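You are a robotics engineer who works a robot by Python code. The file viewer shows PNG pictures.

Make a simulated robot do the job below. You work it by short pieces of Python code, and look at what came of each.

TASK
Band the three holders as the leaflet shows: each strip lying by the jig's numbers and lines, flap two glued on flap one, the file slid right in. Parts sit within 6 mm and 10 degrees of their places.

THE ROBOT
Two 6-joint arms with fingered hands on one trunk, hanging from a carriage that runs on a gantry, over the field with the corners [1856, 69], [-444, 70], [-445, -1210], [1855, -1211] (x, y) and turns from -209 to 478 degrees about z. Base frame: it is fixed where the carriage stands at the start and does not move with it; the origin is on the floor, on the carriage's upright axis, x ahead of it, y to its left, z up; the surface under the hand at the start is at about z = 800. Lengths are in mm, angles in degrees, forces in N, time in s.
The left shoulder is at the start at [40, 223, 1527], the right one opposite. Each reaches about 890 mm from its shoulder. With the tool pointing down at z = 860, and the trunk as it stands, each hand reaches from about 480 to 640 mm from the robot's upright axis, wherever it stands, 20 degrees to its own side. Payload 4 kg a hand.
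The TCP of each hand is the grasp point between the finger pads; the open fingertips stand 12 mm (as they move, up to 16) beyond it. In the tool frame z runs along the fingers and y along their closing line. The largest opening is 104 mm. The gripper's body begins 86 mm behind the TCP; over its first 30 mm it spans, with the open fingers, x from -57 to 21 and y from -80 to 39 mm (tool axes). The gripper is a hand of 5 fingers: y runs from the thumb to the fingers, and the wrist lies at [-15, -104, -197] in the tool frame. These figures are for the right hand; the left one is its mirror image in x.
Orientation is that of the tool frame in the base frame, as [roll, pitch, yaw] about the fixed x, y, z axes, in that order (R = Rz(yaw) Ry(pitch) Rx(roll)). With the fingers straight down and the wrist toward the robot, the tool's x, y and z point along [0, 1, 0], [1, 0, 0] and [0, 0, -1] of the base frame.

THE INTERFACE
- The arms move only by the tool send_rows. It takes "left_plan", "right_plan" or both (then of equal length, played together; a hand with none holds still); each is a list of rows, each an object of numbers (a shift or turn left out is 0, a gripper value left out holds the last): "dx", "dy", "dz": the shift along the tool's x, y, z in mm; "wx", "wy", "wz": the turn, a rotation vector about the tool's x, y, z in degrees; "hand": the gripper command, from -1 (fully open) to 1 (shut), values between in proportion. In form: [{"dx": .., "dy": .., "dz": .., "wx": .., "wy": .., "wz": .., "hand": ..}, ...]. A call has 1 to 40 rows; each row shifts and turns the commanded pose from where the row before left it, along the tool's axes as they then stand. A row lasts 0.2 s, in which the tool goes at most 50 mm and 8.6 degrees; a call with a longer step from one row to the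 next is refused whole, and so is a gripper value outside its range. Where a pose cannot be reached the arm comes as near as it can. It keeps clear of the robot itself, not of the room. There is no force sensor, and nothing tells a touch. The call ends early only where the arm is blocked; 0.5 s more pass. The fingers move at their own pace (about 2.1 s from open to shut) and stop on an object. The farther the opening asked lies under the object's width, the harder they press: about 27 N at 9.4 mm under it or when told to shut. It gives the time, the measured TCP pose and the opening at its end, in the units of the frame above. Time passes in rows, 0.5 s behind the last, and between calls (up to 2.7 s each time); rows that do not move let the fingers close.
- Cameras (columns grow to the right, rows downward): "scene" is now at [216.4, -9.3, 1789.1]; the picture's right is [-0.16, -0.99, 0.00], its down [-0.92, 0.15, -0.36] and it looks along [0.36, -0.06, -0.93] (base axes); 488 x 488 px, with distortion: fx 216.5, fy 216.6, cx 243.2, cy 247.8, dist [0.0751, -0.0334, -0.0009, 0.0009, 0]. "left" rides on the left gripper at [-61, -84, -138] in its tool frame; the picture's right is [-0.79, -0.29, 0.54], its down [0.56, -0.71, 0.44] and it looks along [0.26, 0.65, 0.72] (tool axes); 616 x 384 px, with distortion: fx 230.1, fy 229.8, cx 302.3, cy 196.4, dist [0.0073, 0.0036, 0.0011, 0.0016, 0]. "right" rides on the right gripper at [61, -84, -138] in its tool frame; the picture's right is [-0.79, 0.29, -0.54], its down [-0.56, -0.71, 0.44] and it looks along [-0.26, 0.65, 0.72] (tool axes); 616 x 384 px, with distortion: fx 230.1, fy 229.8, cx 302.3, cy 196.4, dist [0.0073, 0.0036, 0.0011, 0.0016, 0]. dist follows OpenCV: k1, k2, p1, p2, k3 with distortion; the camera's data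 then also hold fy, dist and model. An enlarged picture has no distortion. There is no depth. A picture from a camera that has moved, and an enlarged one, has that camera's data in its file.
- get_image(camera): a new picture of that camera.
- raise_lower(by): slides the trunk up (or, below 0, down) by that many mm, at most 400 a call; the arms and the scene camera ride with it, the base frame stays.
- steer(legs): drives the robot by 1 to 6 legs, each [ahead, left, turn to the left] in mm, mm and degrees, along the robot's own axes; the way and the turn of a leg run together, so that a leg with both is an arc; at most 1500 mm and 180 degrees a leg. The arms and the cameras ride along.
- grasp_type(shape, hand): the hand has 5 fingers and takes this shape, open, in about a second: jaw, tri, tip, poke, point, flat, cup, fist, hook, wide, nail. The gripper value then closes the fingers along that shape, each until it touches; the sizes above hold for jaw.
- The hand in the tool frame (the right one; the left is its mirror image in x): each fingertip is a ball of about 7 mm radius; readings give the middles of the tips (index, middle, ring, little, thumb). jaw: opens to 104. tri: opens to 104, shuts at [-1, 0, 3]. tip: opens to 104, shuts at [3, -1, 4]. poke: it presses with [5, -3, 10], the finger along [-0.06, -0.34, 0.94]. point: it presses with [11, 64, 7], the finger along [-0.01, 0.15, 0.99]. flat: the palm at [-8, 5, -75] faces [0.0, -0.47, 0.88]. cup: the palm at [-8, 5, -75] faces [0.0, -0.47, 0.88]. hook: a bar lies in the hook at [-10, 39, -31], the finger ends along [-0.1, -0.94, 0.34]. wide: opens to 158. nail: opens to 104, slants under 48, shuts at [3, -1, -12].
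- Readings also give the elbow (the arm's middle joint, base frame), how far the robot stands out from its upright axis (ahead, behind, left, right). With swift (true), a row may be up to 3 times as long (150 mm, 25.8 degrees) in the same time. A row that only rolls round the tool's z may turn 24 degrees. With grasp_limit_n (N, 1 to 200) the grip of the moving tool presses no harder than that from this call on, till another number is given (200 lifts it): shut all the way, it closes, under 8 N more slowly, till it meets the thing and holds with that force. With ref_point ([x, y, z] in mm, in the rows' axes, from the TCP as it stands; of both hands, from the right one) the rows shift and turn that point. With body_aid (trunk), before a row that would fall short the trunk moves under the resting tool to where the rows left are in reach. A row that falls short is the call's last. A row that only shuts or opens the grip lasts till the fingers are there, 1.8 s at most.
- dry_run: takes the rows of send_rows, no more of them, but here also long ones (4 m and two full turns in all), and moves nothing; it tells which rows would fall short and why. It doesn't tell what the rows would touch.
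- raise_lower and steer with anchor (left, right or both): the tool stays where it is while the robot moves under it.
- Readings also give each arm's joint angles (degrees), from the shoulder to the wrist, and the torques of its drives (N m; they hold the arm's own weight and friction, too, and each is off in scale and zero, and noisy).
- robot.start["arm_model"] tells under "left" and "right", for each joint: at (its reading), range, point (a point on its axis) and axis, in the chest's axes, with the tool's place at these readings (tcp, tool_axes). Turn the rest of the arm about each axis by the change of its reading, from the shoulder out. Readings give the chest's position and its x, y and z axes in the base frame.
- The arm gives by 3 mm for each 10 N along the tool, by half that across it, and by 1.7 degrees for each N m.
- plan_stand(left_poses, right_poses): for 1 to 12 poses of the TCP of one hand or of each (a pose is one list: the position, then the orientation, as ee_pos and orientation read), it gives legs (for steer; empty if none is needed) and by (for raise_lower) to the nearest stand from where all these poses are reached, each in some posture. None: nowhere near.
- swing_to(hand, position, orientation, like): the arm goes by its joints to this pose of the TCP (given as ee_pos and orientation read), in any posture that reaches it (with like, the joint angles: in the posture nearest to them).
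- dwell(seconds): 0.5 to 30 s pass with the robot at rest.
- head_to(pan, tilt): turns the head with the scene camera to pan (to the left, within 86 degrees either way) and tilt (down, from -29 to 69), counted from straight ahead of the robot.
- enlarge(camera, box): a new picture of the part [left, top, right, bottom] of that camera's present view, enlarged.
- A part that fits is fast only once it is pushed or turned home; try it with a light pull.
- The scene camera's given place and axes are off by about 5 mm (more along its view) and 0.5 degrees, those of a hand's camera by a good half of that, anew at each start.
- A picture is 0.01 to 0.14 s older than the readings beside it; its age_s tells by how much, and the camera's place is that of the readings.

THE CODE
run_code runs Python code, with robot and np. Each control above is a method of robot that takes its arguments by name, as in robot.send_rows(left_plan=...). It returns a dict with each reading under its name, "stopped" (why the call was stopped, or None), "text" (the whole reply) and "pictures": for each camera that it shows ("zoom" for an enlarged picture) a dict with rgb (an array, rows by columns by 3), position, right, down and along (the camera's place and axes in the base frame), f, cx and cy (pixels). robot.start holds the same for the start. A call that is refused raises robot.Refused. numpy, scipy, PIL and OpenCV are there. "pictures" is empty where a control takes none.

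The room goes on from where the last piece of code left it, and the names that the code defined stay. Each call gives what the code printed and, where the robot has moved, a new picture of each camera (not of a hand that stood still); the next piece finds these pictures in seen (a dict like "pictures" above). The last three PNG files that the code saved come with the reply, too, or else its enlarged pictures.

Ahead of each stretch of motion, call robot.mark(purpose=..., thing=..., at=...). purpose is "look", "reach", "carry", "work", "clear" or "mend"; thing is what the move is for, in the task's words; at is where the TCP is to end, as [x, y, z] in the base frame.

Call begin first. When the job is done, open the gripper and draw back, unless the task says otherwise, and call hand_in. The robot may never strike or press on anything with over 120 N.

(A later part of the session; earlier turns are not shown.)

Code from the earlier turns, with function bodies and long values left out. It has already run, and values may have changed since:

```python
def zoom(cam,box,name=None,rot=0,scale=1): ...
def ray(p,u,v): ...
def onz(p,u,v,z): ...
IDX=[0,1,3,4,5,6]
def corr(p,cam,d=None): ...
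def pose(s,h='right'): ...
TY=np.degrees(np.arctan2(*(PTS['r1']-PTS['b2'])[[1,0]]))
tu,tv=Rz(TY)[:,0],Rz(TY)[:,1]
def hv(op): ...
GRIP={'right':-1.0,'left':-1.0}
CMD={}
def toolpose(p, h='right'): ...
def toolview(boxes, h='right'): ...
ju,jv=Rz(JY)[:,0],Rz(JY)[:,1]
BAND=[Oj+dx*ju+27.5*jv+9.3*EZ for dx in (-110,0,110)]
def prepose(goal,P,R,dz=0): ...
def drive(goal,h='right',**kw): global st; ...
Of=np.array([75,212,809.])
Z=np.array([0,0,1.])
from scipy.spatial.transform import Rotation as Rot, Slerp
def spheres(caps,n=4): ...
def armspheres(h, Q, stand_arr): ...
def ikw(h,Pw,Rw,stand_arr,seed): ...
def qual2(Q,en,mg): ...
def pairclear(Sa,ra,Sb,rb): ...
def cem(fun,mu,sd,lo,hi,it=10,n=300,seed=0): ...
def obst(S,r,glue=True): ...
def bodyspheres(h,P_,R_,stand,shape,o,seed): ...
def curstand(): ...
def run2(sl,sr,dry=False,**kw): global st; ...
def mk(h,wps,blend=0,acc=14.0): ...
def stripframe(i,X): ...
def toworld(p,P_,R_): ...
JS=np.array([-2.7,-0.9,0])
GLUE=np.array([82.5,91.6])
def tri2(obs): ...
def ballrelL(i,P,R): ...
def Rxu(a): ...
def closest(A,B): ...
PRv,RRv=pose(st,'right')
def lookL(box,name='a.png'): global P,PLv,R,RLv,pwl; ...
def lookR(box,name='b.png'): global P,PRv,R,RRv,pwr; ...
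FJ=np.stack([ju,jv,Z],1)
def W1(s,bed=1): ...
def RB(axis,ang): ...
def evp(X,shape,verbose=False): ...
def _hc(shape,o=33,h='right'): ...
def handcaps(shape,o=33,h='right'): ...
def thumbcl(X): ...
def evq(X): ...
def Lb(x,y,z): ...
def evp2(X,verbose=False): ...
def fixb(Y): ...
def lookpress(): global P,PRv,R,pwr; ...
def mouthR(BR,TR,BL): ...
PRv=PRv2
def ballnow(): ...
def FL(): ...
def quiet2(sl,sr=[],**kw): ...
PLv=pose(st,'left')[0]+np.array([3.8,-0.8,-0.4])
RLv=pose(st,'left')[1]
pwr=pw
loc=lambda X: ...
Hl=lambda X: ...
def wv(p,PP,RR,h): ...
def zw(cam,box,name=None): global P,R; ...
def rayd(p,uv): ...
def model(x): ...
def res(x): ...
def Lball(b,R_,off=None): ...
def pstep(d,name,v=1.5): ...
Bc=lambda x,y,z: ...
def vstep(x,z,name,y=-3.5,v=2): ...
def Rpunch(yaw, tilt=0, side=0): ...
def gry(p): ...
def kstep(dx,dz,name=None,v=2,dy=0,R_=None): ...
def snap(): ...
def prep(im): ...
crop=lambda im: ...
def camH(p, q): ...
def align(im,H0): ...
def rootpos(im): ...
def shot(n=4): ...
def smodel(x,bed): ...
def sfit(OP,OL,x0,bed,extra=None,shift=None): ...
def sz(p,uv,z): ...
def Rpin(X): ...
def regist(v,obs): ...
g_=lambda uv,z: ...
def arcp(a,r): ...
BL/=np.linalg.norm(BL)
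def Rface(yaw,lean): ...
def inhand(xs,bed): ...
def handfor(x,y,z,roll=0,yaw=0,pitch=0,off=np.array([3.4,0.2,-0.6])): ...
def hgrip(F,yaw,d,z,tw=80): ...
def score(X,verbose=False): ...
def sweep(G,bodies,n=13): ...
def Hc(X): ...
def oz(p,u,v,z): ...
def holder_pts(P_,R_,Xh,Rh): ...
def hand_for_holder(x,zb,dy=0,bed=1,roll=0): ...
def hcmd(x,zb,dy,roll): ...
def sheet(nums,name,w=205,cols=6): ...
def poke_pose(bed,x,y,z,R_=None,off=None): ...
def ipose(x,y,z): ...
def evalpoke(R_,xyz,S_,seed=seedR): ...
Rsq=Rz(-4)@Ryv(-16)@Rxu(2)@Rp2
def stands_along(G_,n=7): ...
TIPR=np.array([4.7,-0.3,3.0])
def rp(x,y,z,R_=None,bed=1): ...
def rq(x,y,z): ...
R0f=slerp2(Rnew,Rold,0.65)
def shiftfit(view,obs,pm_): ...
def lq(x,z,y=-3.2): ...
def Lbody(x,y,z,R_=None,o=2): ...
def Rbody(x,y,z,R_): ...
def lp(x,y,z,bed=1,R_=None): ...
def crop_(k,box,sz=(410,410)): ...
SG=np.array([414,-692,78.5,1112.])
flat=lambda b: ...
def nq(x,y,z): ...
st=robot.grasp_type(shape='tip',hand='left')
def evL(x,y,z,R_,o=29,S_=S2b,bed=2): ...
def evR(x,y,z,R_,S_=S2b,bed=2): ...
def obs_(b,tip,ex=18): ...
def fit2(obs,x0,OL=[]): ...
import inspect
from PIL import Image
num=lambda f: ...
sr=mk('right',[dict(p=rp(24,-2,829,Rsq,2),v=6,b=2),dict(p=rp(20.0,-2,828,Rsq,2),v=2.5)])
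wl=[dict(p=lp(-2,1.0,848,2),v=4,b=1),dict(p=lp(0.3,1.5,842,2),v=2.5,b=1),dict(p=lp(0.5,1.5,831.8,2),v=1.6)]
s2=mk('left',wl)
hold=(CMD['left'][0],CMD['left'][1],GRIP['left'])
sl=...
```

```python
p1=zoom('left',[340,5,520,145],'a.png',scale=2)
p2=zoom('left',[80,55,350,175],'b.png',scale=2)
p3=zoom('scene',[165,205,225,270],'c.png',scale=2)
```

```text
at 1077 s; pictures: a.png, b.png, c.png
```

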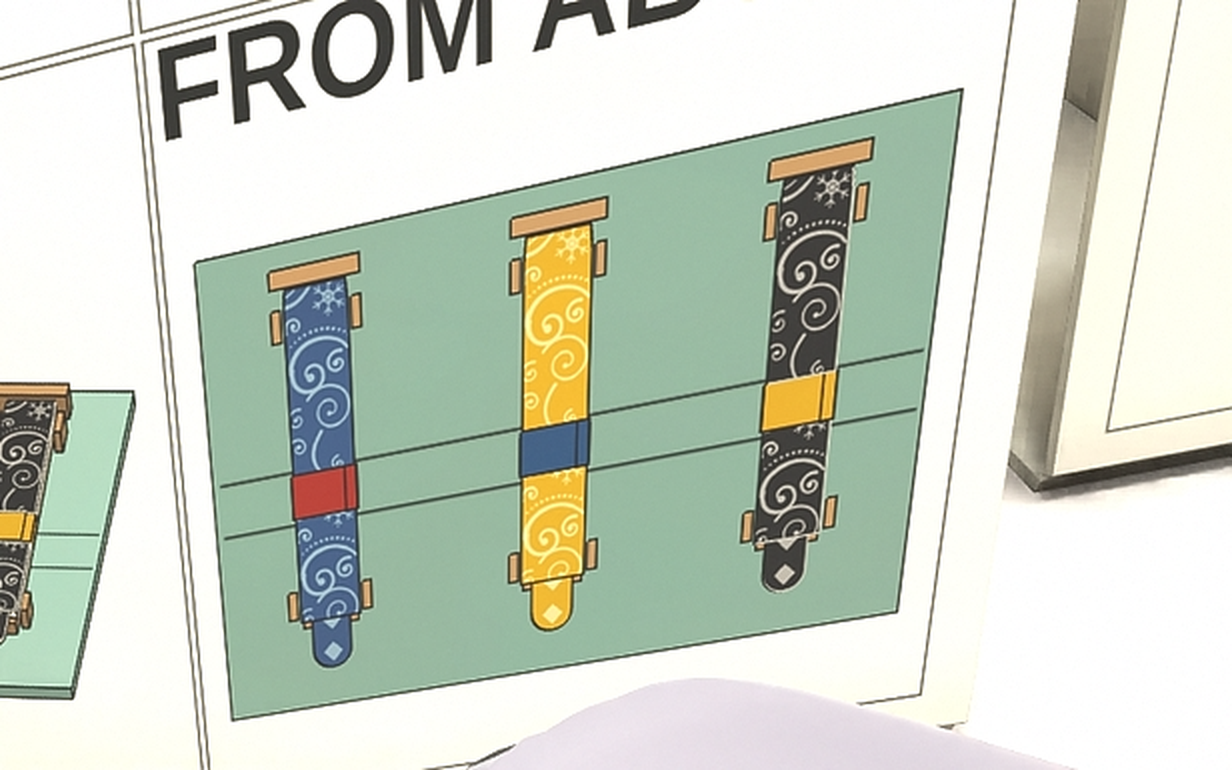

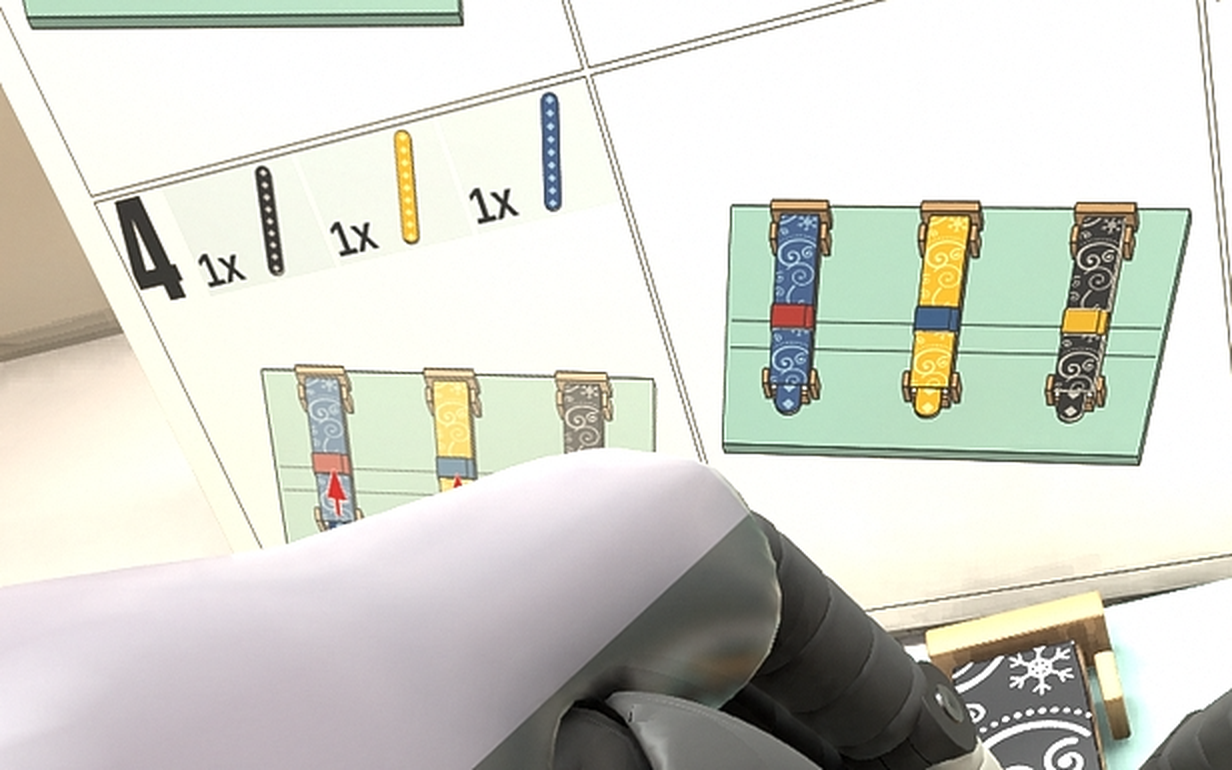

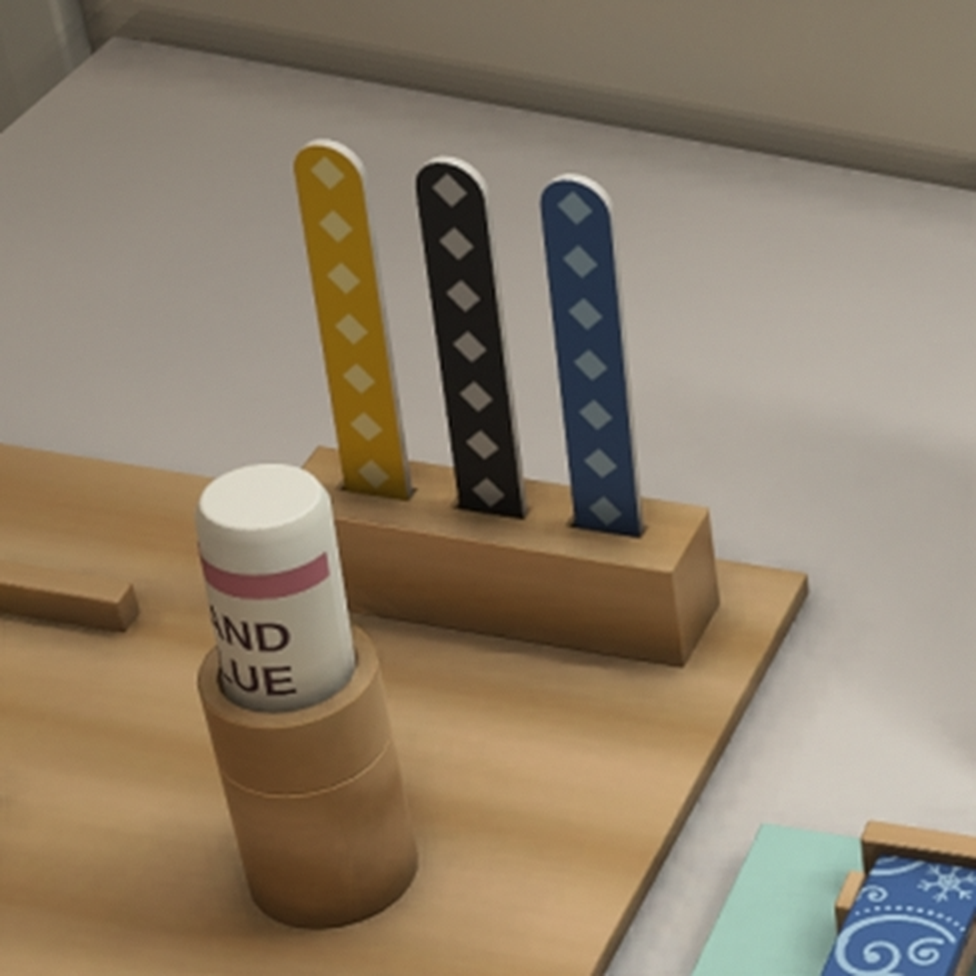

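```python
import cv2
src=np.array([(194,263),(962,89),(898,612),(232,719)],np.float32); dst=np.array([(-165,112),(165,112),(165,-112),(-165,-112)],np.float32)
H=cv2.getPerspectiveTransform(src,dst)
def hp(u,v): x=H@np.array([u,v,1.]); return (x[:2]/x[2]).round(1)
for nm,uv in dict(tailB=(333,667),tailY=(551,630),tailK=(782,592),mouthB=(332,618),mouthY=(553,578),mouthK=(789,538),l1=(221,487),l1r=(923,351),l2=(225,538),l2r=(916,409),stopY=(558,227),bandYt=(554,426),bandYb=(553,472),d1=(552,613),wl=(531,600),wr=(572,594),hl=(523,560),hr=(585,555)).items(): print(nm,hp(*uv))
# files by the scene camera
pc=p3
def onpl(p,u,v,P0,n):
    o,d=ray(p,u,v); o=np.array(o,float); d=np.array(d,float); return o+d*((P0-o)@n)/(d@n)
for nm,uv in dict(Y=(327,174),K=(449,191),B=(574,208),Y2=(335,227),B7=(604,510),Btop=(571,179),Bl=(543,230),Br=(610,232)).items():
    X=onpl(pc,uv[0]/2,uv[1]/2,Of-8.3*tv,tv); print(nm,X.round(1),((X-Of)@tu).round(1))
```

```text
tailB [-110.1  -92.7]
tailY [  0.2 -92.2]
tailK [110.1 -92.4]
mouthB [-109.3  -66.8]
mouthY [  0.7 -65.9]
mouthK [111.2 -66.2]
l1 [-160.8    8.7]
l1r [162.    8.6]
l2 [-160.9  -16.5]
l2r [162.  -16.5]
stopY [ 0.3 93.1]
bandYt [0.  7.1]
bandYb [ -0.1 -14.3]
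d1 [  0.5 -83.5]
wl [ -9.8 -75.1]
wr [ 10.1 -75.6]
hl [-13.9 -54.2]
hr [ 15.9 -57.2]
Y [ 34.8 200.8 952.1] -40.9
K [ 69.5 203.3 952. ] -6.1
B [104.5 205.8 952.1] 29.0
Y2 [ 34.  200.7 935.4] -41.7
B7 [100.2 205.5 851.9] 24.6
Btop [104.9 205.8 961. ] 29.3
Bl [ 94.7 205.1 943.8] 19.2
Br [113.7 206.5 946.1] 38.2
at 1077 s; pictures: none, as the robot has not moved
```

```python
MIR=np.diag([-1.,1,1])
def tvec(v,h): return np.array(v,float) if h=='left' else MIR@np.array(v,float)
def frame_from(line_t,line_f,z_f):
    # rotation tool->file frame: ball line -> line_f, tool z -> about z_f
    l=np.array(line_t,float); l/=np.linalg.norm(l); zt=np.array([0,0,1.])-l*l[2]; zt/=np.linalg.norm(zt)
    Tm=np.stack([np.cross(l,zt),l,zt],1); lf=np.array(line_f,float); zf=np.array(z_f,float)
    return np.stack([np.cross(lf,zf),lf,zf],1)@Tm.T
LB=[-0.19,0.98,0.0]; MB=[-3.4,-1.0,3.3]; LA=[-0.315,0.947,0.02]; MA=[-3.15,-0.85,3.45]
def RBf(h,sg,pitch): return RB([1,0,0],np.atleast_1d(np.array(pitch,float)))@frame_from(tvec(LB,h),[sg,0,0],[0,0,-1])
def RAf(h,lean): return RB([0,0,1],np.atleast_1d(np.array(lean,float)))@frame_from(tvec(LA,h),[0,0,-1],[0,-1,0])
print(RBf('right',-1,20)[0].round(2))
seeds={'left':[[50,-10,0,65,-10,-75,35],[50,10,0,70,60,-60,-60],[40,10,0,80,-60,-60,100],[30,0,0,80,100,60,-90],[30,0,0,80,-100,60,90]],
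       'right':[[50,-10,0,65,10,-75,-35],[50,10,0,70,-60,-60,60],[40,10,0,80,60,-60,-100],[30,0,0,80,-100,60,90],[30,0,0,80,100,60,-90]]}
def evalpose(h,P_,R_,S_,seed,shape='tip',o=20,skip=0):
    Q,en,mg=ikw(h,P_,R_,S_,seed); S0,r0=spheres(handcaps(shape,o,h),3); A,ra=armspheres(h,Q,S_)
    Sx=np.concatenate([P_[:,None]+np.einsum('nij,kj->nki',R_,S0),A],1); r=np.r_[r0,ra]
    return Q,qual2(Q,en,mg),Sx,r
S0_,r0_=spheres(handcaps('tip',20,'left'),3); far=np.r_[np.linalg.norm(S0_,axis=1)>30,np.ones(9,bool)]
def insfun(h,sg,seed,bed=1,ret=False):
    def f(X):
        R_=FJ@RBf(h,sg,X[:,4]); sc=np.full(len(X),99.); q=seed; out=[]
        for y in (-212,-140,-74):
            P_=W1([0,y,826],bed)-R_@tvec(MB,h)
            Q,ql,Sx,r=evalpose(h,P_,R_,X[:,:4],q); q=Q
            ob=obst(Sx[:,far],r[far]).min(1); sc=np.minimum(sc,np.minimum(ql,ob*1.5)); out.append(np.r_[Q[0][IDX],ql[0],ob[0]])
        if ret: return np.array(out).round()
        return sc
    return f
for h,sg in [('right',-1),('left',1),('right',1),('left',-1)]:
    for sd_ in seeds[h]:
        b=cem(insfun(h,sg,sd_),[360,-700,90,1200,20],[250,120,40,120,20],[-300,-1100,10,900,-25],[1100,-450,170,1540,60],it=7,n=160)
        if b[0]>0: print(h,sg,round(b[0]),b[1].round(),insfun(h,sg,sd_,ret=True)(b[1][None])[[0,2]].tolist())
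```

```text
[[-0.19 -0.98  0.  ]
 [-0.92  0.18  0.34]
 [-0.34  0.07 -0.94]]
right -1 30 [ 189. -613.   98. 1411.   37.] [[-15.0, 16.0, 101.0, 61.0, -48.0, -107.0, 32.0, 39.0], [10.0, 12.0, 76.0, 61.0, -52.0, -112.0, 32.0, 20.0]]
right -1 29 [ 485. -839.  140. 1258.   37.] [[-7.0, 32.0, 106.0, 23.0, -42.0, -36.0, 29.0, 39.0], [17.0, 34.0, 76.0, 44.0, -41.0, -60.0, 29.0, 20.0]]
right -1 30 [ 194. -615.  100. 1414.   36.] [[-16.0, 17.0, 101.0, 61.0, -46.0, -104.0, 33.0, 39.0], [9.0, 14.0, 76.0, 61.0, -51.0, -109.0, 32.0, 20.0]]
right -1 30 [ 170. -555.   86. 1298.   37.] [[-14.0, 23.0, 101.0, -108.0, 57.0, 65.0, 34.0, 39.0], [10.0, 13.0, 79.0, -116.0, 63.0, 62.0, 34.0, 20.0]]
right -1 30 [ 120. -655.   96. 1336.   37.] [[-10.0, 30.0, 105.0, 69.0, -52.0, -98.0, 30.0, 39.0], [17.0, 20.0, 76.0, 65.0, -61.0, -107.0, 32.0, 20.0]]
left 1 30 [  -5. -788.   19. 1212.   36.] [[12.0, 15.0, 95.0, -14.0, -60.0, -10.0, 40.0, 43.0], [21.0, 30.0, 75.0, 3.0, -48.0, -14.0, 31.0, 20.0]]
left 1 30 [  -5. -788.   19. 1212.   36.] [[12.0, 15.0, 95.0, -14.0, -60.0, -10.0, 40.0, 43.0], [21.0, 30.0, 75.0, 3.0, -48.0, -14.0, 31.0, 20.0]]
left 1 30 [ 657. -611.   91. 1236.   36.] [[-10.0, 39.0, 104.0, -104.0, 48.0, 87.0, 31.0, 43.0], [16.0, 26.0, 77.0, -111.0, 60.0, 76.0, 33.0, 20.0]]
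left 1 30 [ 630. -623.   91. 1368.   37.] [[-9.0, 13.0, 104.0, 52.0, -53.0, -97.0, 30.0, 43.0], [16.0, 10.0, 76.0, 54.0, -55.0, -104.0, 32.0, 20.0]]
left 1 30 [ 728. -515.  108. 1212.   37.] [[-5.0, 35.0, 104.0, -100.0, 63.0, 75.0, 31.0, 43.0], [19.0, 19.0, 80.0, -113.0, 73.0, 69.0, 35.0, 20.0]]
right 1 26 [-300. -450.   69. 1222.   37.] [[-6.0, 43.0, 101.0, 12.0, -57.0, 102.0, 34.0, 43.0], [21.0, 20.0, 80.0, -2.0, -61.0, 86.0, 36.0, 17.0]]
right 1 26 [-201. -546.   79. 1257.   37.] [[-9.0, 31.0, 103.0, -4.0, -63.0, 111.0, 32.0, 43.0], [18.0, 15.0, 79.0, -14.0, -61.0, 100.0, 35.0, 17.0]]
right 1 25 [-209. -473.   69. 1287.   35.] [[-5.0, 22.0, 101.0, -6.0, -60.0, 96.0, 34.0, 42.0], [17.0, 7.0, 78.0, -18.0, -58.0, 90.0, 34.0, 17.0]]
right 1 26 [-164. -586.   84. 1289.   37.] [[-9.0, 27.0, 99.0, -11.0, -62.0, 116.0, 36.0, 43.0], [17.0, 15.0, 73.0, -19.0, -58.0, 107.0, 29.0, 17.0]]
right 1 14 [  53. -499.   99. 1540.   40.] [[-22.0, 10.0, 80.0, 132.0, 45.0, -25.0, 14.0, 43.0], [-2.0, 10.0, 63.0, 135.0, 44.0, -31.0, 15.0, 14.0]]
left -1 26 [ 956. -496.  102. 1264.   37.] [[-14.0, 28.0, 108.0, -13.0, -70.0, 122.0, 27.0, 39.0], [13.0, 16.0, 83.0, -20.0, -67.0, 110.0, 39.0, 17.0]]
left -1 26 [ 930. -568.   94. 1277.   37.] [[-12.0, 28.0, 103.0, -15.0, -72.0, 128.0, 32.0, 39.0], [16.0, 19.0, 75.0, -21.0, -66.0, 118.0, 31.0, 17.0]]
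left -1 26 [ 956. -496.  102. 1264.   37.] [[-14.0, 28.0, 108.0, -13.0, -70.0, 122.0, 27.0, 39.0], [13.0, 16.0, 83.0, -20.0, -67.0, 110.0, 39.0, 17.0]]
left -1 12 [ 585. -751.   80. 1275.   42.] [[9.0, -3.0, 100.0, 134.0, 87.0, -57.0, 14.0, 40.0], [34.0, 2.0, 64.0, 138.0, 78.0, -49.0, 12.0, 11.0]]
left -1 26 [ 858. -559.   95. 1313.   37.] [[-11.0, 11.0, 101.0, -29.0, -69.0, 123.0, 26.0, 39.0], [13.0, 8.0, 74.0, -32.0, -64.0, 121.0, 30.0, 17.0]]
at 1077 s; pictures: none, as the robot has not moved
```

```python
RACK=np.stack([tu,Z,-tv],1)     # file frame (w,a,n) in the rack
FTOP={'Y':np.array([35.,200.8,960.]),'K':np.array([69.5,203.3,960.]),'B':np.array([104.5,205.8,960.])}
def obst2(S,r):   # without the files
    x,y,z=S[...,0],S[...,1],S[...,2]
    u=(x-BAND[1][0])*ju[0]+(y-BAND[1][1])*ju[1]; v=(x-BAND[1][0])*jv[0]+(y-BAND[1][1])*jv[1]
    def box(du,dv,top): return np.sqrt(np.clip(du,0,None)**2+np.clip(dv,0,None)**2+np.clip(z-top,0,None)**2)-r
    d=[box(-200-x,-150-y,806),box(np.abs(x)-175,np.abs(y-75)-150,818),box(np.abs(u)-165,np.abs(v)-112,813)]
    for c in (-110,0,110): d.append(box(np.abs(u-c)-21,np.abs(v-18)-84,832))
    d.append(np.hypot(np.clip(225-x,0,None),np.clip(175-y+(z-804)*0.15,0,None))-r)
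    d.append(np.hypot(np.hypot(x-GLUE[0],y-GLUE[1]).clip(20,None)-20,np.clip(z-930,0,None))-r)
    return np.minimum.reduce(d)
def jointfun(hA,hB,sg,sA,sB,files='YKB',beds=(0,1,2),ret=False):
    def f(X):
        out=[]; sc=np.full(len(X),99.)
        R_=FJ@RBf(hB,sg,X[:,4]); q=sB
        for bed,y in [(b,y) for b in beds for y in (-212,-74)]:
            P_=W1([0,y,826],bed)-R_@tvec(MB,hB)
            Q,ql,Sx,r=evalpose(hB,P_,R_,X[:,:4],q); q=Q
            ob=obst(Sx[:,far],r[far]).min(1); sc=np.minimum(sc,np.minimum(ql,ob*1.5)); out.append(np.r_[Q[0][IDX],ql[0],ob[0]])
        R_=RACK@RAf(hA,X[:,5]); q=sA
        for k,dz in [(k,dz) for k in files for dz in (-12,60)]:
            P_=FTOP[k]+Z*dz-R_@tvec(MA,hA)
            Q,ql,Sx,r=evalpose(hA,P_,R_,X[:,:4],q,o=24); q=Q
            ob=obst(Sx[:,far],r[far]).min(1); sc=np.minimum(sc,np.minimum(ql,ob*1.5)); out.append(np.r_[Q[0][IDX],ql[0],ob[0]])
        if ret: return np.array(out).round()
        return sc
    return f
for hA,hB,sg,sA,sB in [('left','right',-1,seeds['left'][0],[0,15,0,90,60,-50,-105]),('right','left',1,seeds['right'][0],[12,15,0,95,-14,-60,-10])]:
    for sd_ in (0,1):
        f=jointfun(hA,hB,sg,sA,sB,files='YB',beds=(0,2))
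        b=cem(f,[200,-560,90,1250,30,0],[150,80,25,100,10,15],[-300,-1100,10,900,0,-35],[1100,-400,170,1540,50,35],it=9,n=160,seed=sd_)
        print(hA,hB,round(b[0]),b[1].round()); print(jointfun(hA,hB,sg,sA,sB,files='YB',beds=(0,2),ret=True)(b[1][None]))
```

```text
left right 11 [ -22. -539.   68. 1217.   46.   16.]
[[  -3.   11.  123.   65.  -83. -104.   12.   46.]
 [  18.   -4.   98.   52.  -87. -111.   13.   17.]
 [  17.   37.   86.   94.  -81. -122.   27.   32.]
 [  43.   19.   55.   74.  -86. -130.   11.   17.]
 [  48.   -9.   70.  -22.  -85.   50.   22.   15.]
 [  54.   -9.   72.  -22.  -93.   48.   15.   80.]
 [  54.  -14.   56.  -27.  -80.   56.   12.   11.]
 [  60.  -15.   58.  -27.  -87.   54.   14.   80.]]
left right 12 [ -10. -533.   69. 1236.   50.   12.]
[[  -7.   11.  123.   66.  -77. -111.   12.   46.]
 [  14.   -4.   99.   54.  -82. -116.   12.   15.]
 [  12.   38.   87.   98.  -76. -128.   32.   31.]
 [  37.   20.   59.   79.  -82. -134.   15.   15.]
 [  46.  -10.   70.  -25.  -84.   48.   19.   15.]
 [  52.  -10.   72.  -25.  -92.   46.   16.   80.]
 [  52.  -15.   56.  -31.  -79.   56.   12.   12.]
 [  58.  -16.   58.  -30.  -87.   53.   13.   80.]]
right left -78 [ 531. -401.  143. 1521.   50.  -20.]
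[[   3.   -9.   57.   60.  -72. -171.  -11.   50.]
 [  19.  -17.   37.   55.  -59. -164.  -58.   15.]
 [ -17.  -23.   64.   45.  -62. -172.  -62.   35.]
 [  11.  -23.   25.   54.  -43. -172.  -76.   15.]
 [  57.   -8.    2.  -66.  -29.  133.  -78.    6.]
 [  60.  -10.    2.  -53.  -38.  119.  -64.   78.]
 [  53.   -6.    2.  -60.  -32.  126.  -65.    9.]
 [  58.   -8.    2.  -48.  -43.  112.  -57.   27.]]
right left -81 [ 334. -400.  105. 1540.   47.  -29.]
[[ -26.  -12.   78.   76.  -41. -171.  -34.   50.]
 [  -7.  -14.   63.   69.  -38. -162.  -22.   16.]
 [ -21.  -23.   55.   80.  -27. -172.  -77.   35.]
 [   4.  -23.   33.   86.  -19. -172.  -75.   16.]
 [  50.  -23.    2.  -97.  -16.  143.  -81.   -5.]
 [  51.  -23.    2.  -65.  -24.  111.  -69.   67.]
 [  47.  -20.    2.  -86.  -13.  130.  -70.    5.]
 [  33.  -23.   37.  -37.  -37.   70.  -63.   16.]]
at 1077 s; pictures: none, as the robot has not moved
```

```python
LF=150.; PA_=np.array([0,123.,0])   # A's pinch in the file frame (origin: B's pinch, 15 from the tail)
fsph=np.array([[0,s,0] for s in np.linspace(-10,130,8)])
WJ=np.array([1.5,1.5,1.2,0.6,0.6,0.5])
def chain(k,bed,sA,sB,ret=False,fix=None):
    def f(X):
        X=X.copy()
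        if fix is not None:
            for i,v in fix.items(): X[:,i]=v
        S_=X[:,:4]; out=[]; M=[]
        def ev(h,P_,R_,q,o=20):
            Q,ql,Sx,r=evalpose(h,P_,R_,S_,q,o=o); ob=obst(Sx[:,far],r[far]).min(1); M.append(np.minimum(ql,ob*1.5)); out.append(np.r_[Q[0][IDX],ql[0],ob[0]]); return Q,Sx,r
        Rb=RBf('right',-1,X[:,4]); Ra=RAf('left',X[:,5])
        R_=FJ@Rb; q=sB; QB=[]
        for y in (-74,-215):
            q,_,_=ev('right',W1([0,y,826],bed)-R_@tvec(MB,'right'),R_,q); QB.append(q)
        R_=RACK@Ra; qa=sA; QA=[]
        for dz in (-12,50):
            qa,_,_=ev('left',FTOP[k]+Z*dz-R_@tvec(MA,'left'),R_,qa,24); QA.append(qa)
        Rf=Rot.from_rotvec(np.radians(X[:,9:12])).as_matrix()@RACK; O=X[:,6:9]
        R_=Rf@Rb; qb,SB,rB=ev('right',O-R_@tvec(MB,'right'),R_,q,30)
        _=ev('right',O-R_@(tvec(MB,'right')+np.array([0,0,35])),R_,qb,30)
        R_=Rf@Ra; qa2,SA,rA=ev('left',O+Rf@PA_-R_@tvec(MA,'left'),R_,qa,4)
        _=ev('left',O+Rf@PA_-R_@(tvec(MA,'left')+np.array([0,0,30])),R_,qa2,24)
        cl=pairclear(SA,rA,SB,rB); Fs=O[:,None]+np.einsum('nij,kj->nki',Rf,fsph); fo=obst(Fs,np.full(8,10.)).min(1)
        tr=(np.abs(qb-QB[1])[:,IDX]*WJ).max(1)+(np.abs(qa2-QA[1])[:,IDX]*WJ).max(1)+0.15*((np.abs(qb-QB[1])[:,IDX]*WJ).sum(1)+(np.abs(qa2-QA[1])[:,IDX]*WJ).sum(1))
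        m=np.minimum(np.min(M,0),np.minimum((cl-25)*0.7,fo-25))
        if ret: print(np.array(out).round()); print('clear',cl.round(),'file',fo.round(),'travel',tr.round(),'a',Rf[0][:,1].round(2),'n',Rf[0][:,2].round(2)); return
        return np.minimum(m,18)-0.06*tr
    return f
import time
t0=time.time(); CH={}
for k,bed in [('K',2)]:
    for sd_ in (0,1):
        f=chain(k,bed,[50,-10,0,65,-25,-85,50],[15,15,0,90,70,-80,-115])
        b=cem(f,[80,-560,72,1225,42,12,300,-120,950,-30,0,0],[80,40,12,50,6,10,80,80,60,25,25,25],[-300,-1100,10,900,10,-35,0,-400,850,-120,-90,-90],[1100,-400,170,1540,50,35,600,150,1200,90,90,90],it=14,n=240,seed=sd_)
        print(k,round(b[0],1),b[1].round()); chain(k,bed,[50,-10,0,65,-25,-85,50],[15,15,0,90,70,-80,-115],ret=True)(b[1][None]); CH[k,sd_]=b
print(time.time()-t0)
```

```text
K 10.2 [ 129. -574.   74. 1288.   26.   18.  441.  -17.  986.  -40.  -47.   -4.]
[[  38.    5.   61.   50.  -86. -110.   17.   18.]
 [  12.   17.   97.   62.  -90.  -99.   18.   36.]
 [  47.   -0.   60.  -10.  -72.   45.   16.   10.]
 [  50.   -1.   65.   -9.  -80.   44.   21.   70.]
 [  23.   -0.  106.   43.  -90. -145.   15.  137.]
 [  19.    2.  114.   46.  -93. -142.   15.  159.]
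 [  53.  -14.   59.   33.  -92.   73.   15.   78.]
 [  55.  -11.   59.   36.  -93.   73.   15.   65.]]
clear [95.] file [140.] travel [75.] a [-0.64  0.6   0.47] n [-0.27 -0.76  0.59]
K 9.6 [  79. -581.   68. 1209.   38.   20.  463.  -72.  956.  -47.  -48.  -10.]
[[  42.    6.   64.   58.  -87. -116.   20.   19.]
 [  18.   21.   99.   73.  -89. -104.   19.   35.]
 [  50.    2.   68.   -9.  -83.   48.   24.    9.]
 [  56.    2.   69.   -9.  -90.   47.   18.   69.]
 [  25.   10.  109.   59.  -91. -146.   14.  122.]
 [  21.   16.  116.   64.  -90. -141.   18.  131.]
 [  56.  -14.   59.   39.  -93.   79.   15.  102.]
 [  57.  -11.   58.   42.  -94.   78.   14.   85.]]
clear [108.] file [128.] travel [72.] a [-0.59  0.71  0.39] n [-0.39 -0.67  0.63]
31.25101399421692
at 1077 s; pictures: none, as the robot has not moved
```

```python
sA0=[50,-10,0,65,-25,-85,50]; sB0=[15,15,0,90,70,-80,-115]
f=chain('K',2,sA0,sB0)
b=cem(f,CH['K',0][1],[30,15,5,25,5,5,30,30,30,10,10,10],[-300,-1100,10,900,20,-20,0,-400,900,-120,-90,-90],[1100,-400,170,1540,45,20,600,150,1200,90,90,90],it=12,n=240,seed=3)
print(round(b[0],1),b[1].round()); chain('K',2,sA0,sB0,ret=True)(b[1][None]); XK=b[1].round()
```

```text
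10.6 [ 150. -574.   74. 1290.   25.   18.  463.  -14. 1001.  -39.  -47.   -7.]
[[  37.    2.   62.   48.  -86. -108.   18.   18.]
 [  12.   13.   99.   58.  -92.  -98.   16.   36.]
 [  45.    2.   62.   -7.  -72.   44.   18.   10.]
 [  49.    2.   67.   -7.  -80.   43.   23.   70.]
 [  23.   -1.  107.   40.  -90. -145.   15.  150.]
 [  19.    1.  115.   42.  -93. -141.   15.  171.]
 [  55.  -14.   60.   34.  -92.   72.   16.   77.]
 [  56.  -11.   59.   37.  -93.   71.   15.   64.]]
clear [94.] file [140.] travel [73.] a [-0.64  0.6   0.49] n [-0.3  -0.77  0.56]
at 1077 s; pictures: none, as the robot has not moved
```

```python
def setplan(X):
    global SG,RbF,RaF,RfH,OH
    SG=np.array(X[:4],float); RbF=RBf('right',-1,X[4])[0]; RaF=RAf('left',X[5])[0]
    RfH=Rot.from_rotvec(np.radians(X[9:12])).as_matrix()@RACK; OH=np.array(X[6:9],float)
setplan(XK)
MAl=tvec(MA,'left'); MBr=tvec(MB,'right')
def Apose(k,dz,off=np.zeros(3)): R_=RACK@RaF; return FTOP[k]+Z*dz-R_@MAl-off,R_
def Bpose(back): R_=RfH@RbF; return OH-R_@(MBr+np.array([0,0,back])),R_
dzT=SG[3]-curstand()[3]; print(dzT)
PLg,RLg=Apose('K',85); PLg=PLg-tv*25
PRg,RRg=Bpose(80)
G3=[SG[0]-2,SG[1]-1,SG[2]]
PLp,RLp=prepose(G3,PLg,RLg,dzT); PRp,RRp=prepose(G3,PRg,RRg,dzT); print(PLp.round(),PRp.round())
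cl,cr=CMD['left'][0],CMD['right'][0]
sl=mk('left',[dict(p=cl+Z*22-ju*15,v=20,b=10),dict(p=PLp,R=RLp,g=hv(26),v=40)])
sr=mk('right',[dict(p=cr+ju*12+Z*2,v=10,b=4),dict(p=cr+ju*40+Z*40-jv*15,v=25,b=20),dict(p=PRp,R=RRp,v=40)])
def both(sl,sr,shL='tip',shR='tip',S=None,qL=None,qR=None,every=1):
    S=curstand() if S is None else S
    qL=np.array(st['left_joint angles']) if qL is None else qL; qR=np.array(st['right_joint angles']) if qR is None else qR
    sl=list(sl) or [(CMD['left'][0],CMD['left'][1],GRIP['left'])]; sr=list(sr) or [(CMD['right'][0],CMD['right'][1],GRIP['right'])]
    for k in range(max(len(sl),len(sr))):
        a=sl[min(k,len(sl)-1)]; b=sr[min(k,len(sr)-1)]
        A=bodyspheres('left',a[0],a[1],S,shL,(1-a[2])*52,qL); B=bodyspheres('right',b[0],b[1],S,shR,(1-b[2])*52,qR); qL=A[2];qR=B[2]
        if k%every==0 or k==max(len(sl),len(sr))-1: print(k,'cl',closest(A,B)[0],'q',round(A[3]),round(B[3]),qL[IDX].round(),qR[IDX].round(),'ob',obst(A[0][None],A[1]).min().round(),obst(B[0][None],B[1]).min().round())
    return A,B
A,B=both(sl,sr,'tip','poke')
Au=(A[0]+Z*dzT,A[1]);Bu=(B[0]+Z*dzT,B[1]); print(sweep(G3,[Au,Bu]))
```

```text
176.79999999999995
[242.  34. 870.] [ 688. -133.  852.]
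0 cl 25.3 q 5 13 [ 52. -19.  63. -13. -77.  36.] [ 48. -13.  60.  42. -60. -47.] ob 20.0 -3.0
1 cl 47.1 q 8 14 [ 53. -18.  65. -12. -80.  35.] [ 48. -13.  63.  42. -62. -46.] ob 31.0 6.0
2 cl 84.6 q 11 16 [ 52. -15.  67. -12. -82.  36.] [ 47. -12.  68.  41. -65. -44.] ob 39.0 24.0
3 cl 119.2 q 16 17 [ 51. -13.  70. -12. -84.  37.] [ 46. -11.  72.  41. -68. -44.] ob 30.0 37.0
4 cl 145.3 q 22 17 [ 50.  -9.  73. -11. -85.  38.] [ 44. -10.  76.  41. -71. -49.] ob 30.0 42.0
5 cl 177.0 q 21 17 [ 49.  -6.  74. -10. -87.  39.] [ 42. -10.  80.  41. -74. -55.] ob 37.0 48.0
6 cl 210.5 q 20 16 [ 49.  -3.  75.  -9. -88.  41.] [ 40.  -9.  84.  41. -77. -61.] ob 28.0 48.0
7 cl 237.9 q 20 16 [ 48.  -1.  76.  -8. -88.  41.] [ 38.  -9.  89.  41. -80. -67.] ob 28.0 46.0
8 cl 258.0 q 19 16 [ 48.   1.  76.  -8. -89.  42.] [ 36.  -8.  92.  41. -83. -74.] ob 28.0 44.0
9 cl 270.1 q 19 16 [ 48.   1.  76.  -8. -89.  42.] [ 34.  -8.  96.  41. -85. -80.] ob 28.0 43.0
10 cl 273.2 q 19 16 [ 48.   1.  76.  -8. -89.  42.] [ 32.  -7. 100.  41. -88. -86.] ob 28.0 41.0
11 cl 275.3 q 19 16 [ 48.   1.  76.  -8. -89.  42.] [ 30.  -6. 104.  41. -90. -92.] ob 28.0 40.0
12 cl 279.7 q 19 16 [ 48.   1.  76.  -8. -89.  42.] [ 28.  -6. 107.  42. -92. -99.] ob 28.0 39.0
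13 cl 285.1 q 19 15 [ 48.   1.  76.  -8. -89.  42.] [  26.   -4.  111.   42.  -93. -105.] ob 28.0 37.0
14 cl 287.9 q 19 14 [ 48.   1.  76.  -8. -89.  42.] [  24.   -3.  114.   42.  -94. -111.] ob 28.0 36.0
15 cl 289.2 q 19 13 [ 48.   1.  76.  -8. -89.  42.] [  22.   -2.  117.   43.  -95. -118.] ob 28.0 35.0
16 cl 293.1 q 19 13 [ 48.   1.  76.  -8. -89.  42.] [  19.    0.  120.   44.  -95. -124.] ob 28.0 34.0
17 cl 299.1 q 19 12 [ 48.   1.  76.  -8. -89.  42.] [  17.    2.  123.   45.  -95. -130.] ob 28.0 33.0
18 cl 304.6 q 19 10 [ 48.   1.  76.  -8. -89.  42.] [  15.    4.  125.   45.  -95. -134.] ob 28.0 33.0
19 cl 307.5 q 19 9 [ 48.   1.  76.  -8. -89.  42.] [  14.    5.  126.   46.  -94. -136.] ob 28.0 33.0
[[141 132 124 119 114 111 109 100  92  86  81  78  76]
 [209 209 209 209 209 209 209 209 208 208 205 202 199]]
at 1077 s; pictures: none, as the robot has not moved
```

```python
PRg,RRg=Bpose(65); PRg=PRg+Z*10; PRp,RRp=prepose(G3,PRg,RRg,dzT)
sr=mk('right',[dict(p=cr+ju*12+Z*2,v=10,b=4),dict(p=cr+ju*40+Z*40-jv*15,v=25,b=20),dict(p=PRp,R=RRp,v=40,w=8)])
robot.mark(purpose='reach',thing='black file',at=Apose('K',-12)[0].round(1).tolist())
run2(sl,sr,grasp_limit_n=6)
st=robot.raise_lower(by=round(dzT)); print(st['stopped'],st['chest position'])
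st=robot.grasp_type(shape='tip',hand='right'); GRIP['right']=-1; print(st['stopped'])
drive(G3); print(curstand(),pose(st,'left')[0],PLg,pose(st,'right')[0],PRg)
```

```text
left [239.4, 34.4, 871.8] meas-cmd [-2.1  0.7  1.3] open 25.2 tq [21.1, 0.72, 0.0, 6.87, -0.84, 0.67, -0.04]
right [686.5, -119.1, 854.6] meas-cmd [ 1.8 -0.1 -2.5] open 0.0 tq [10.86, -0.34, 0.32, 4.47, -0.14, 0.64, 0.15]
None [505.3, -676.1, 1285.8]
None
base [ 141.5 -572.4   73.7] None
[ 140.9 -573.    73.7 1288.3] [  55.8  180.  1050.4] [  67.16  177.81 1047.27] [ 452.2  -77.  1030.6] [ 459.82  -78.35 1033.94]
at 1088 s; pictures: scene, right, left
```

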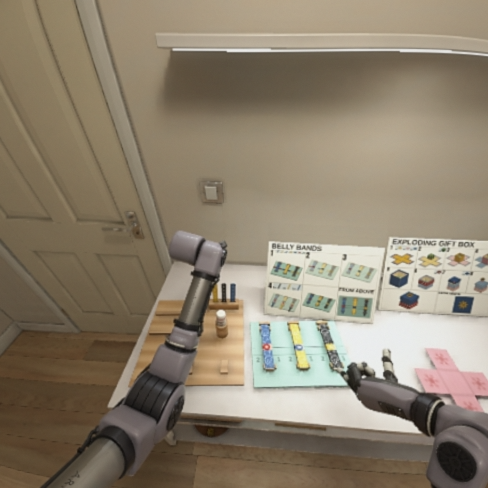

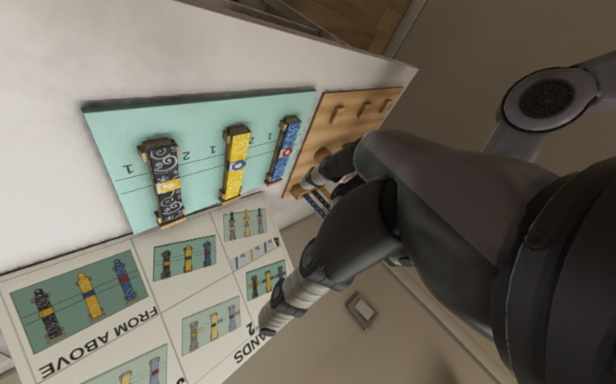

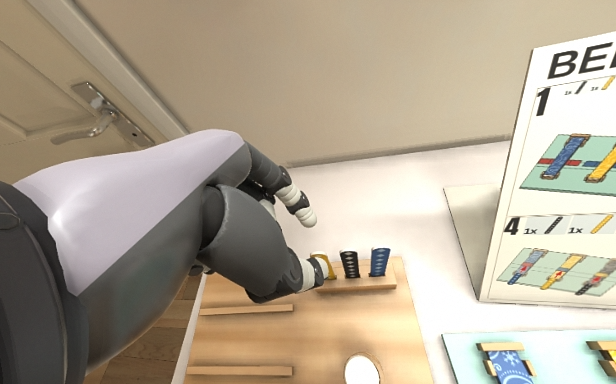

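```python
def camview(h,box,name,sc=2):
    p=toolview([box],h)[0]; P_,R_=pose(st,h); q=toworld(p,P_,R_)
    Image.fromarray(np.array(p['rgb'])).resize((p['rgb'].shape[1]*sc,p['rgb'].shape[0]*sc),Image.BICUBIC).save(name); return q,p
v1,_=camview('left',[300,232,404,297],'a.png')
v2=zoom('scene',[200,272,248,320],'b.png',scale=2)
lookR([120,100,320,225],'c.png')
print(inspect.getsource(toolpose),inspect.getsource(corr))
```

```text
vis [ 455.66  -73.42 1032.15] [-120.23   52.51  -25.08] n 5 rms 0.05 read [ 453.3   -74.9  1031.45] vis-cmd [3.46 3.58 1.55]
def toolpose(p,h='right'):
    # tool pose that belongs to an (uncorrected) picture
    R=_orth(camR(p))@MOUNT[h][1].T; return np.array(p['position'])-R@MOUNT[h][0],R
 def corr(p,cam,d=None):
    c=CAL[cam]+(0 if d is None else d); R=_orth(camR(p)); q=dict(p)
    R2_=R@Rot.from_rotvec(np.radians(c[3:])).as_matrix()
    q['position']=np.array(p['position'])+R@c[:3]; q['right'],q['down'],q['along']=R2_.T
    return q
at 1088 s; pictures: a.png, b.png, c.png
```

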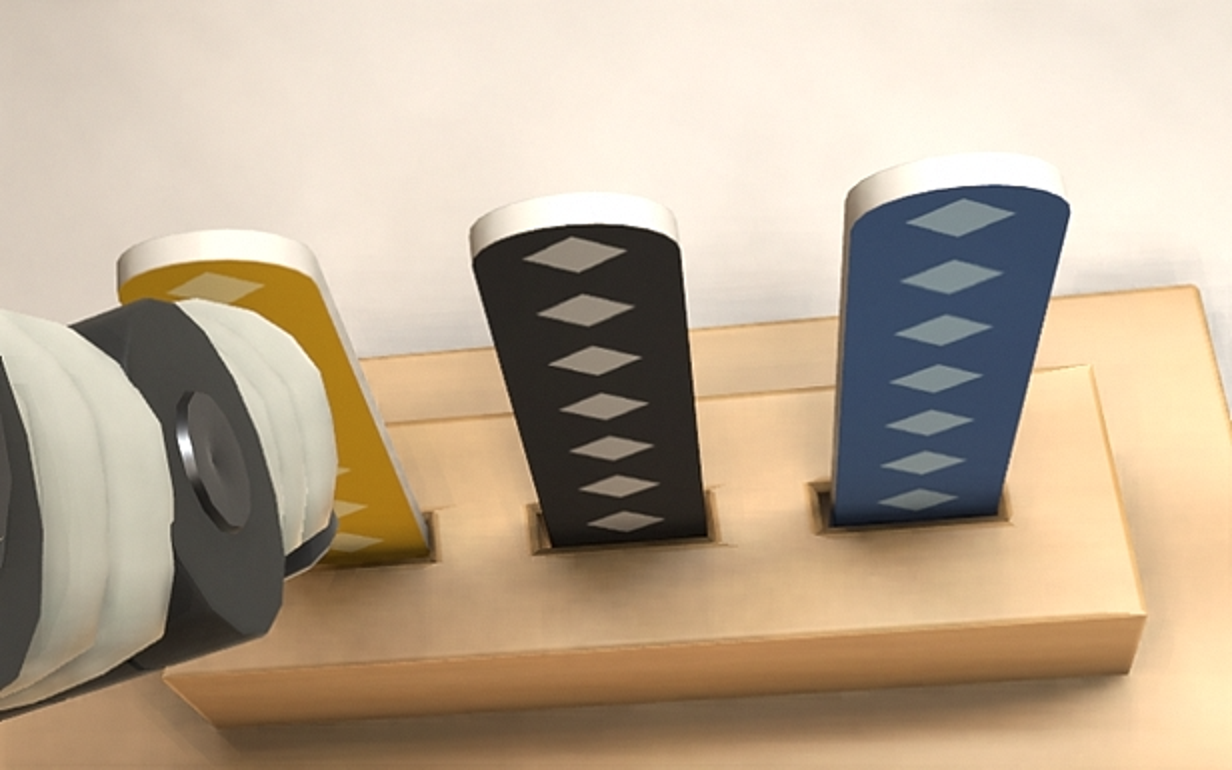

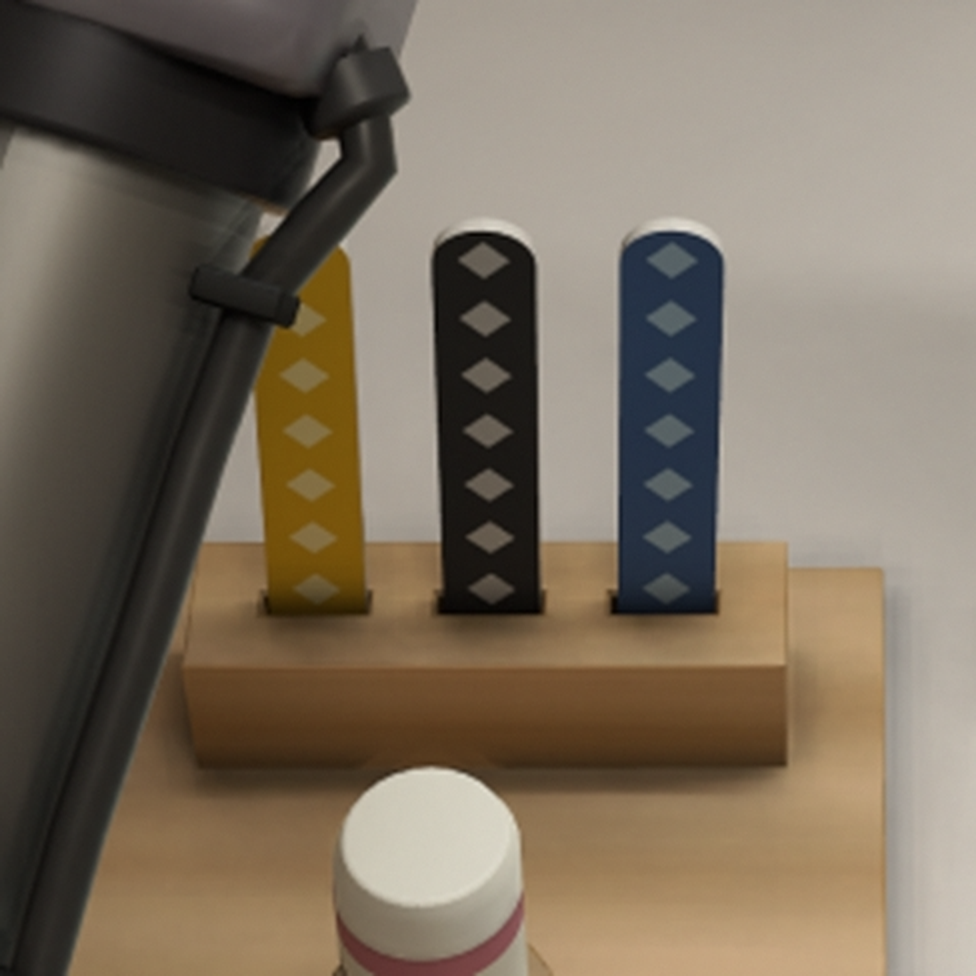

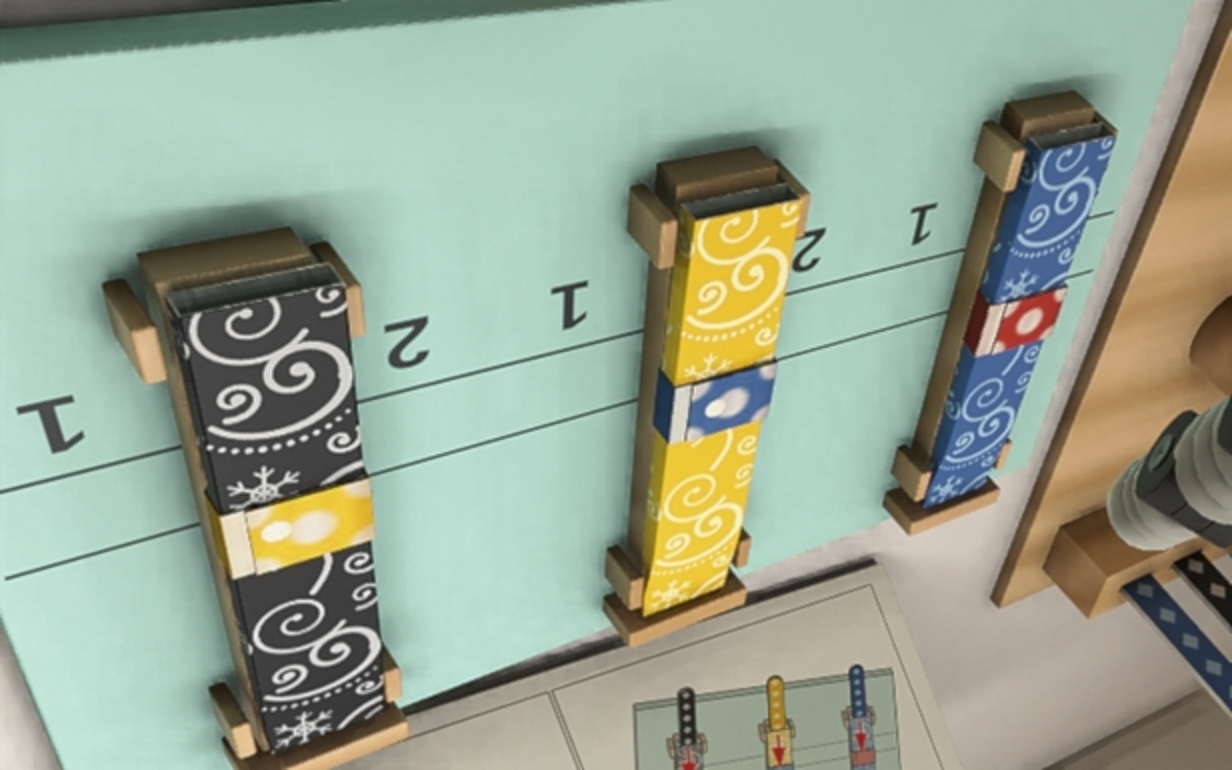

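```python
try: v2c=corr(v2,'scene')
except Exception as e: v2c=v2; print(e)
D={}
for nm,l,s in [('K1',(575,254),(484,260)),('K2',(586,310),(485,319)),('K7',(625,521),(491,588)),('B1',(961,216),(671,260)),('B7',(917,499),(667,589)),('Y1',(214,287),(298,260))]:
    X,e=tri2([(v1,l[0]/2,l[1]/2),(v2c,s[0]/2,s[1]/2)]); D[nm]=X; print(nm,X.round(1),e)
for nm,uv in dict(a=(524,258),b=(627,250),K1=(575,254),wl=(473,262),wr=(681,250)).items(): print(nm,onz(v1,uv[0]/2,uv[1]/2,950.5).round(1))
print('jig')
for bed,pts in {2:dict(m1=(186,314),m2=(346,285),bf1=(219,516),bf2=(371,477),br1=(231,579),br2=(375,539)),1:dict(m1=(694,219),m2=(797,198),bf1=(673,387),bf2=(777,359),br1=(669,443),br2=(767,417)),0:dict(m1=(1040,150),m2=(1113,135),bf1=(988,306),bf2=(1066,285),br1=(974,357),br2=(1051,336))}.items():
    print(bed,{k:stripframe(bed,onz(pwr,uv[0]/2,uv[1]/2,830.3 if k[0]=='m' else 831.6))[:2].round(1).tolist() for k,uv in pts.items()})
print([stripframe(2,onz(pwr,uv[0]/2,uv[1]/2,813))[:2].round(1).tolist() for uv in [(178,447),(360,402),(643,331),(965,250),(197,525),(637,401),(947,313)]])
```

```text
K1 [ 77.6 205.9 947.6] [0.72, 0.72]
K2 [ 77.  205.8 930.8] [0.66, 0.66]
K7 [ 74.1 205.1 848.4] [0.65, 0.65]
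B1 [112.7 208.6 947.3] [0.32, 0.32]
B7 [109.3 207.9 847.5] [0.6, 0.6]
Y1 [ 43.  203.2 948.2] [1.01, 1.01]
a [ 72.4 204.5 950.5]
b [ 82.  205.  950.5]
K1 [ 77.2 204.8 950.5]
wl [ 67.6 204.3 950.5]
wr [ 87.  204.9 950.5]
jig
2 {'m1': [11.8, -63.3], 'm2': [-17.2, -62.5], 'bf1': [14.0, -9.2], 'bf2': [-17.6, -7.9], 'br1': [14.3, 11.5], 'br2': [-17.0, 13.1]}
1 {'m1': [13.8, -61.3], 'm2': [-15.0, -61.3], 'bf1': [15.7, -9.5], 'bf2': [-16.1, -9.0], 'br1': [15.2, 11.2], 'br2': [-16.0, 13.0]}
0 {'m1': [13.2, -60.8], 'm2': [-16.0, -60.9], 'bf1': [17.0, -6.1], 'bf2': [-16.3, -5.5], 'br1': [16.5, 14.9], 'br2': [-17.6, 16.4]}
[[14.5, -13.3], [-23.6, -13.1], [-96.0, -13.1], [-206.1, -13.1], [14.4, 11.8], [-95.8, 12.1], [-205.8, 12.1]]
at 1088 s; pictures: none, as the robot has not moved
```

```python
FTOP={'Y':np.array([42.8,204.2,958.]),'K':np.array([77.4,206.8,958.]),'B':np.array([112.5,209.5,958.])}
Pt,Rt=Apose('K',-13)
sl=mk('left',[dict(p=Pt+Z*38,R=Rt,v=25,b=15),dict(p=Pt,g=hv(22),v=12)])
A,B=both(sl,[],every=2)
robot.mark(purpose='reach',thing='black file',at=Pt.round(1).tolist())
sr=[(CMD['right'][0],CMD['right'][1],hv(36))]
run2(sl,sr,grasp_limit_n=5)
v1,t1=camview('left',[250,190,400,284],'a.png')
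v2=zoom('scene',[200,262,248,310],'b.png',scale=2); print(st['left_fingertips'])
```

```text
0 cl 307.2 q 21 12 [ 48.   1.  74.  -8. -87.  42.] [  17.    3.  123.   45.  -95. -137.] ob 66.0 167.0
2 cl 300.7 q 21 12 [ 48.   0.  65.  -8. -78.  44.] [  17.    3.  123.   45.  -95. -137.] ob 26.0 167.0
4 cl 299.2 q 18 12 [ 48.   0.  62.  -9. -74.  44.] [  17.    3.  123.   45.  -95. -137.] ob 5.0 167.0
6 cl 297.6 q 15 12 [ 47.   0.  59.  -9. -71.  45.] [  17.    3.  123.   45.  -95. -137.] ob 2.0 167.0
left [72.1, 207.2, 946.1] meas-cmd [-1.2  1.  -1.2] open 22.6 tq [21.41, 0.88, -0.13, 8.01, -1.0, 0.56, -0.03]
right [452.1, -76.7, 1030.7] meas-cmd [-0.1  0.3  0.1] open 40.7 tq [10.46, 0.4, 0.51, 4.6, -0.01, 0.65, 0.21]
[[-7.4, 16.7, 4.1], [10.1, -3.9, -46.6], [26.0, -7.1, -56.1], [41.8, -9.8, -62.1], [0.4, -19.7, 2.9]]
at 1090 s; pictures: scene, right, left, a.png, b.png
```

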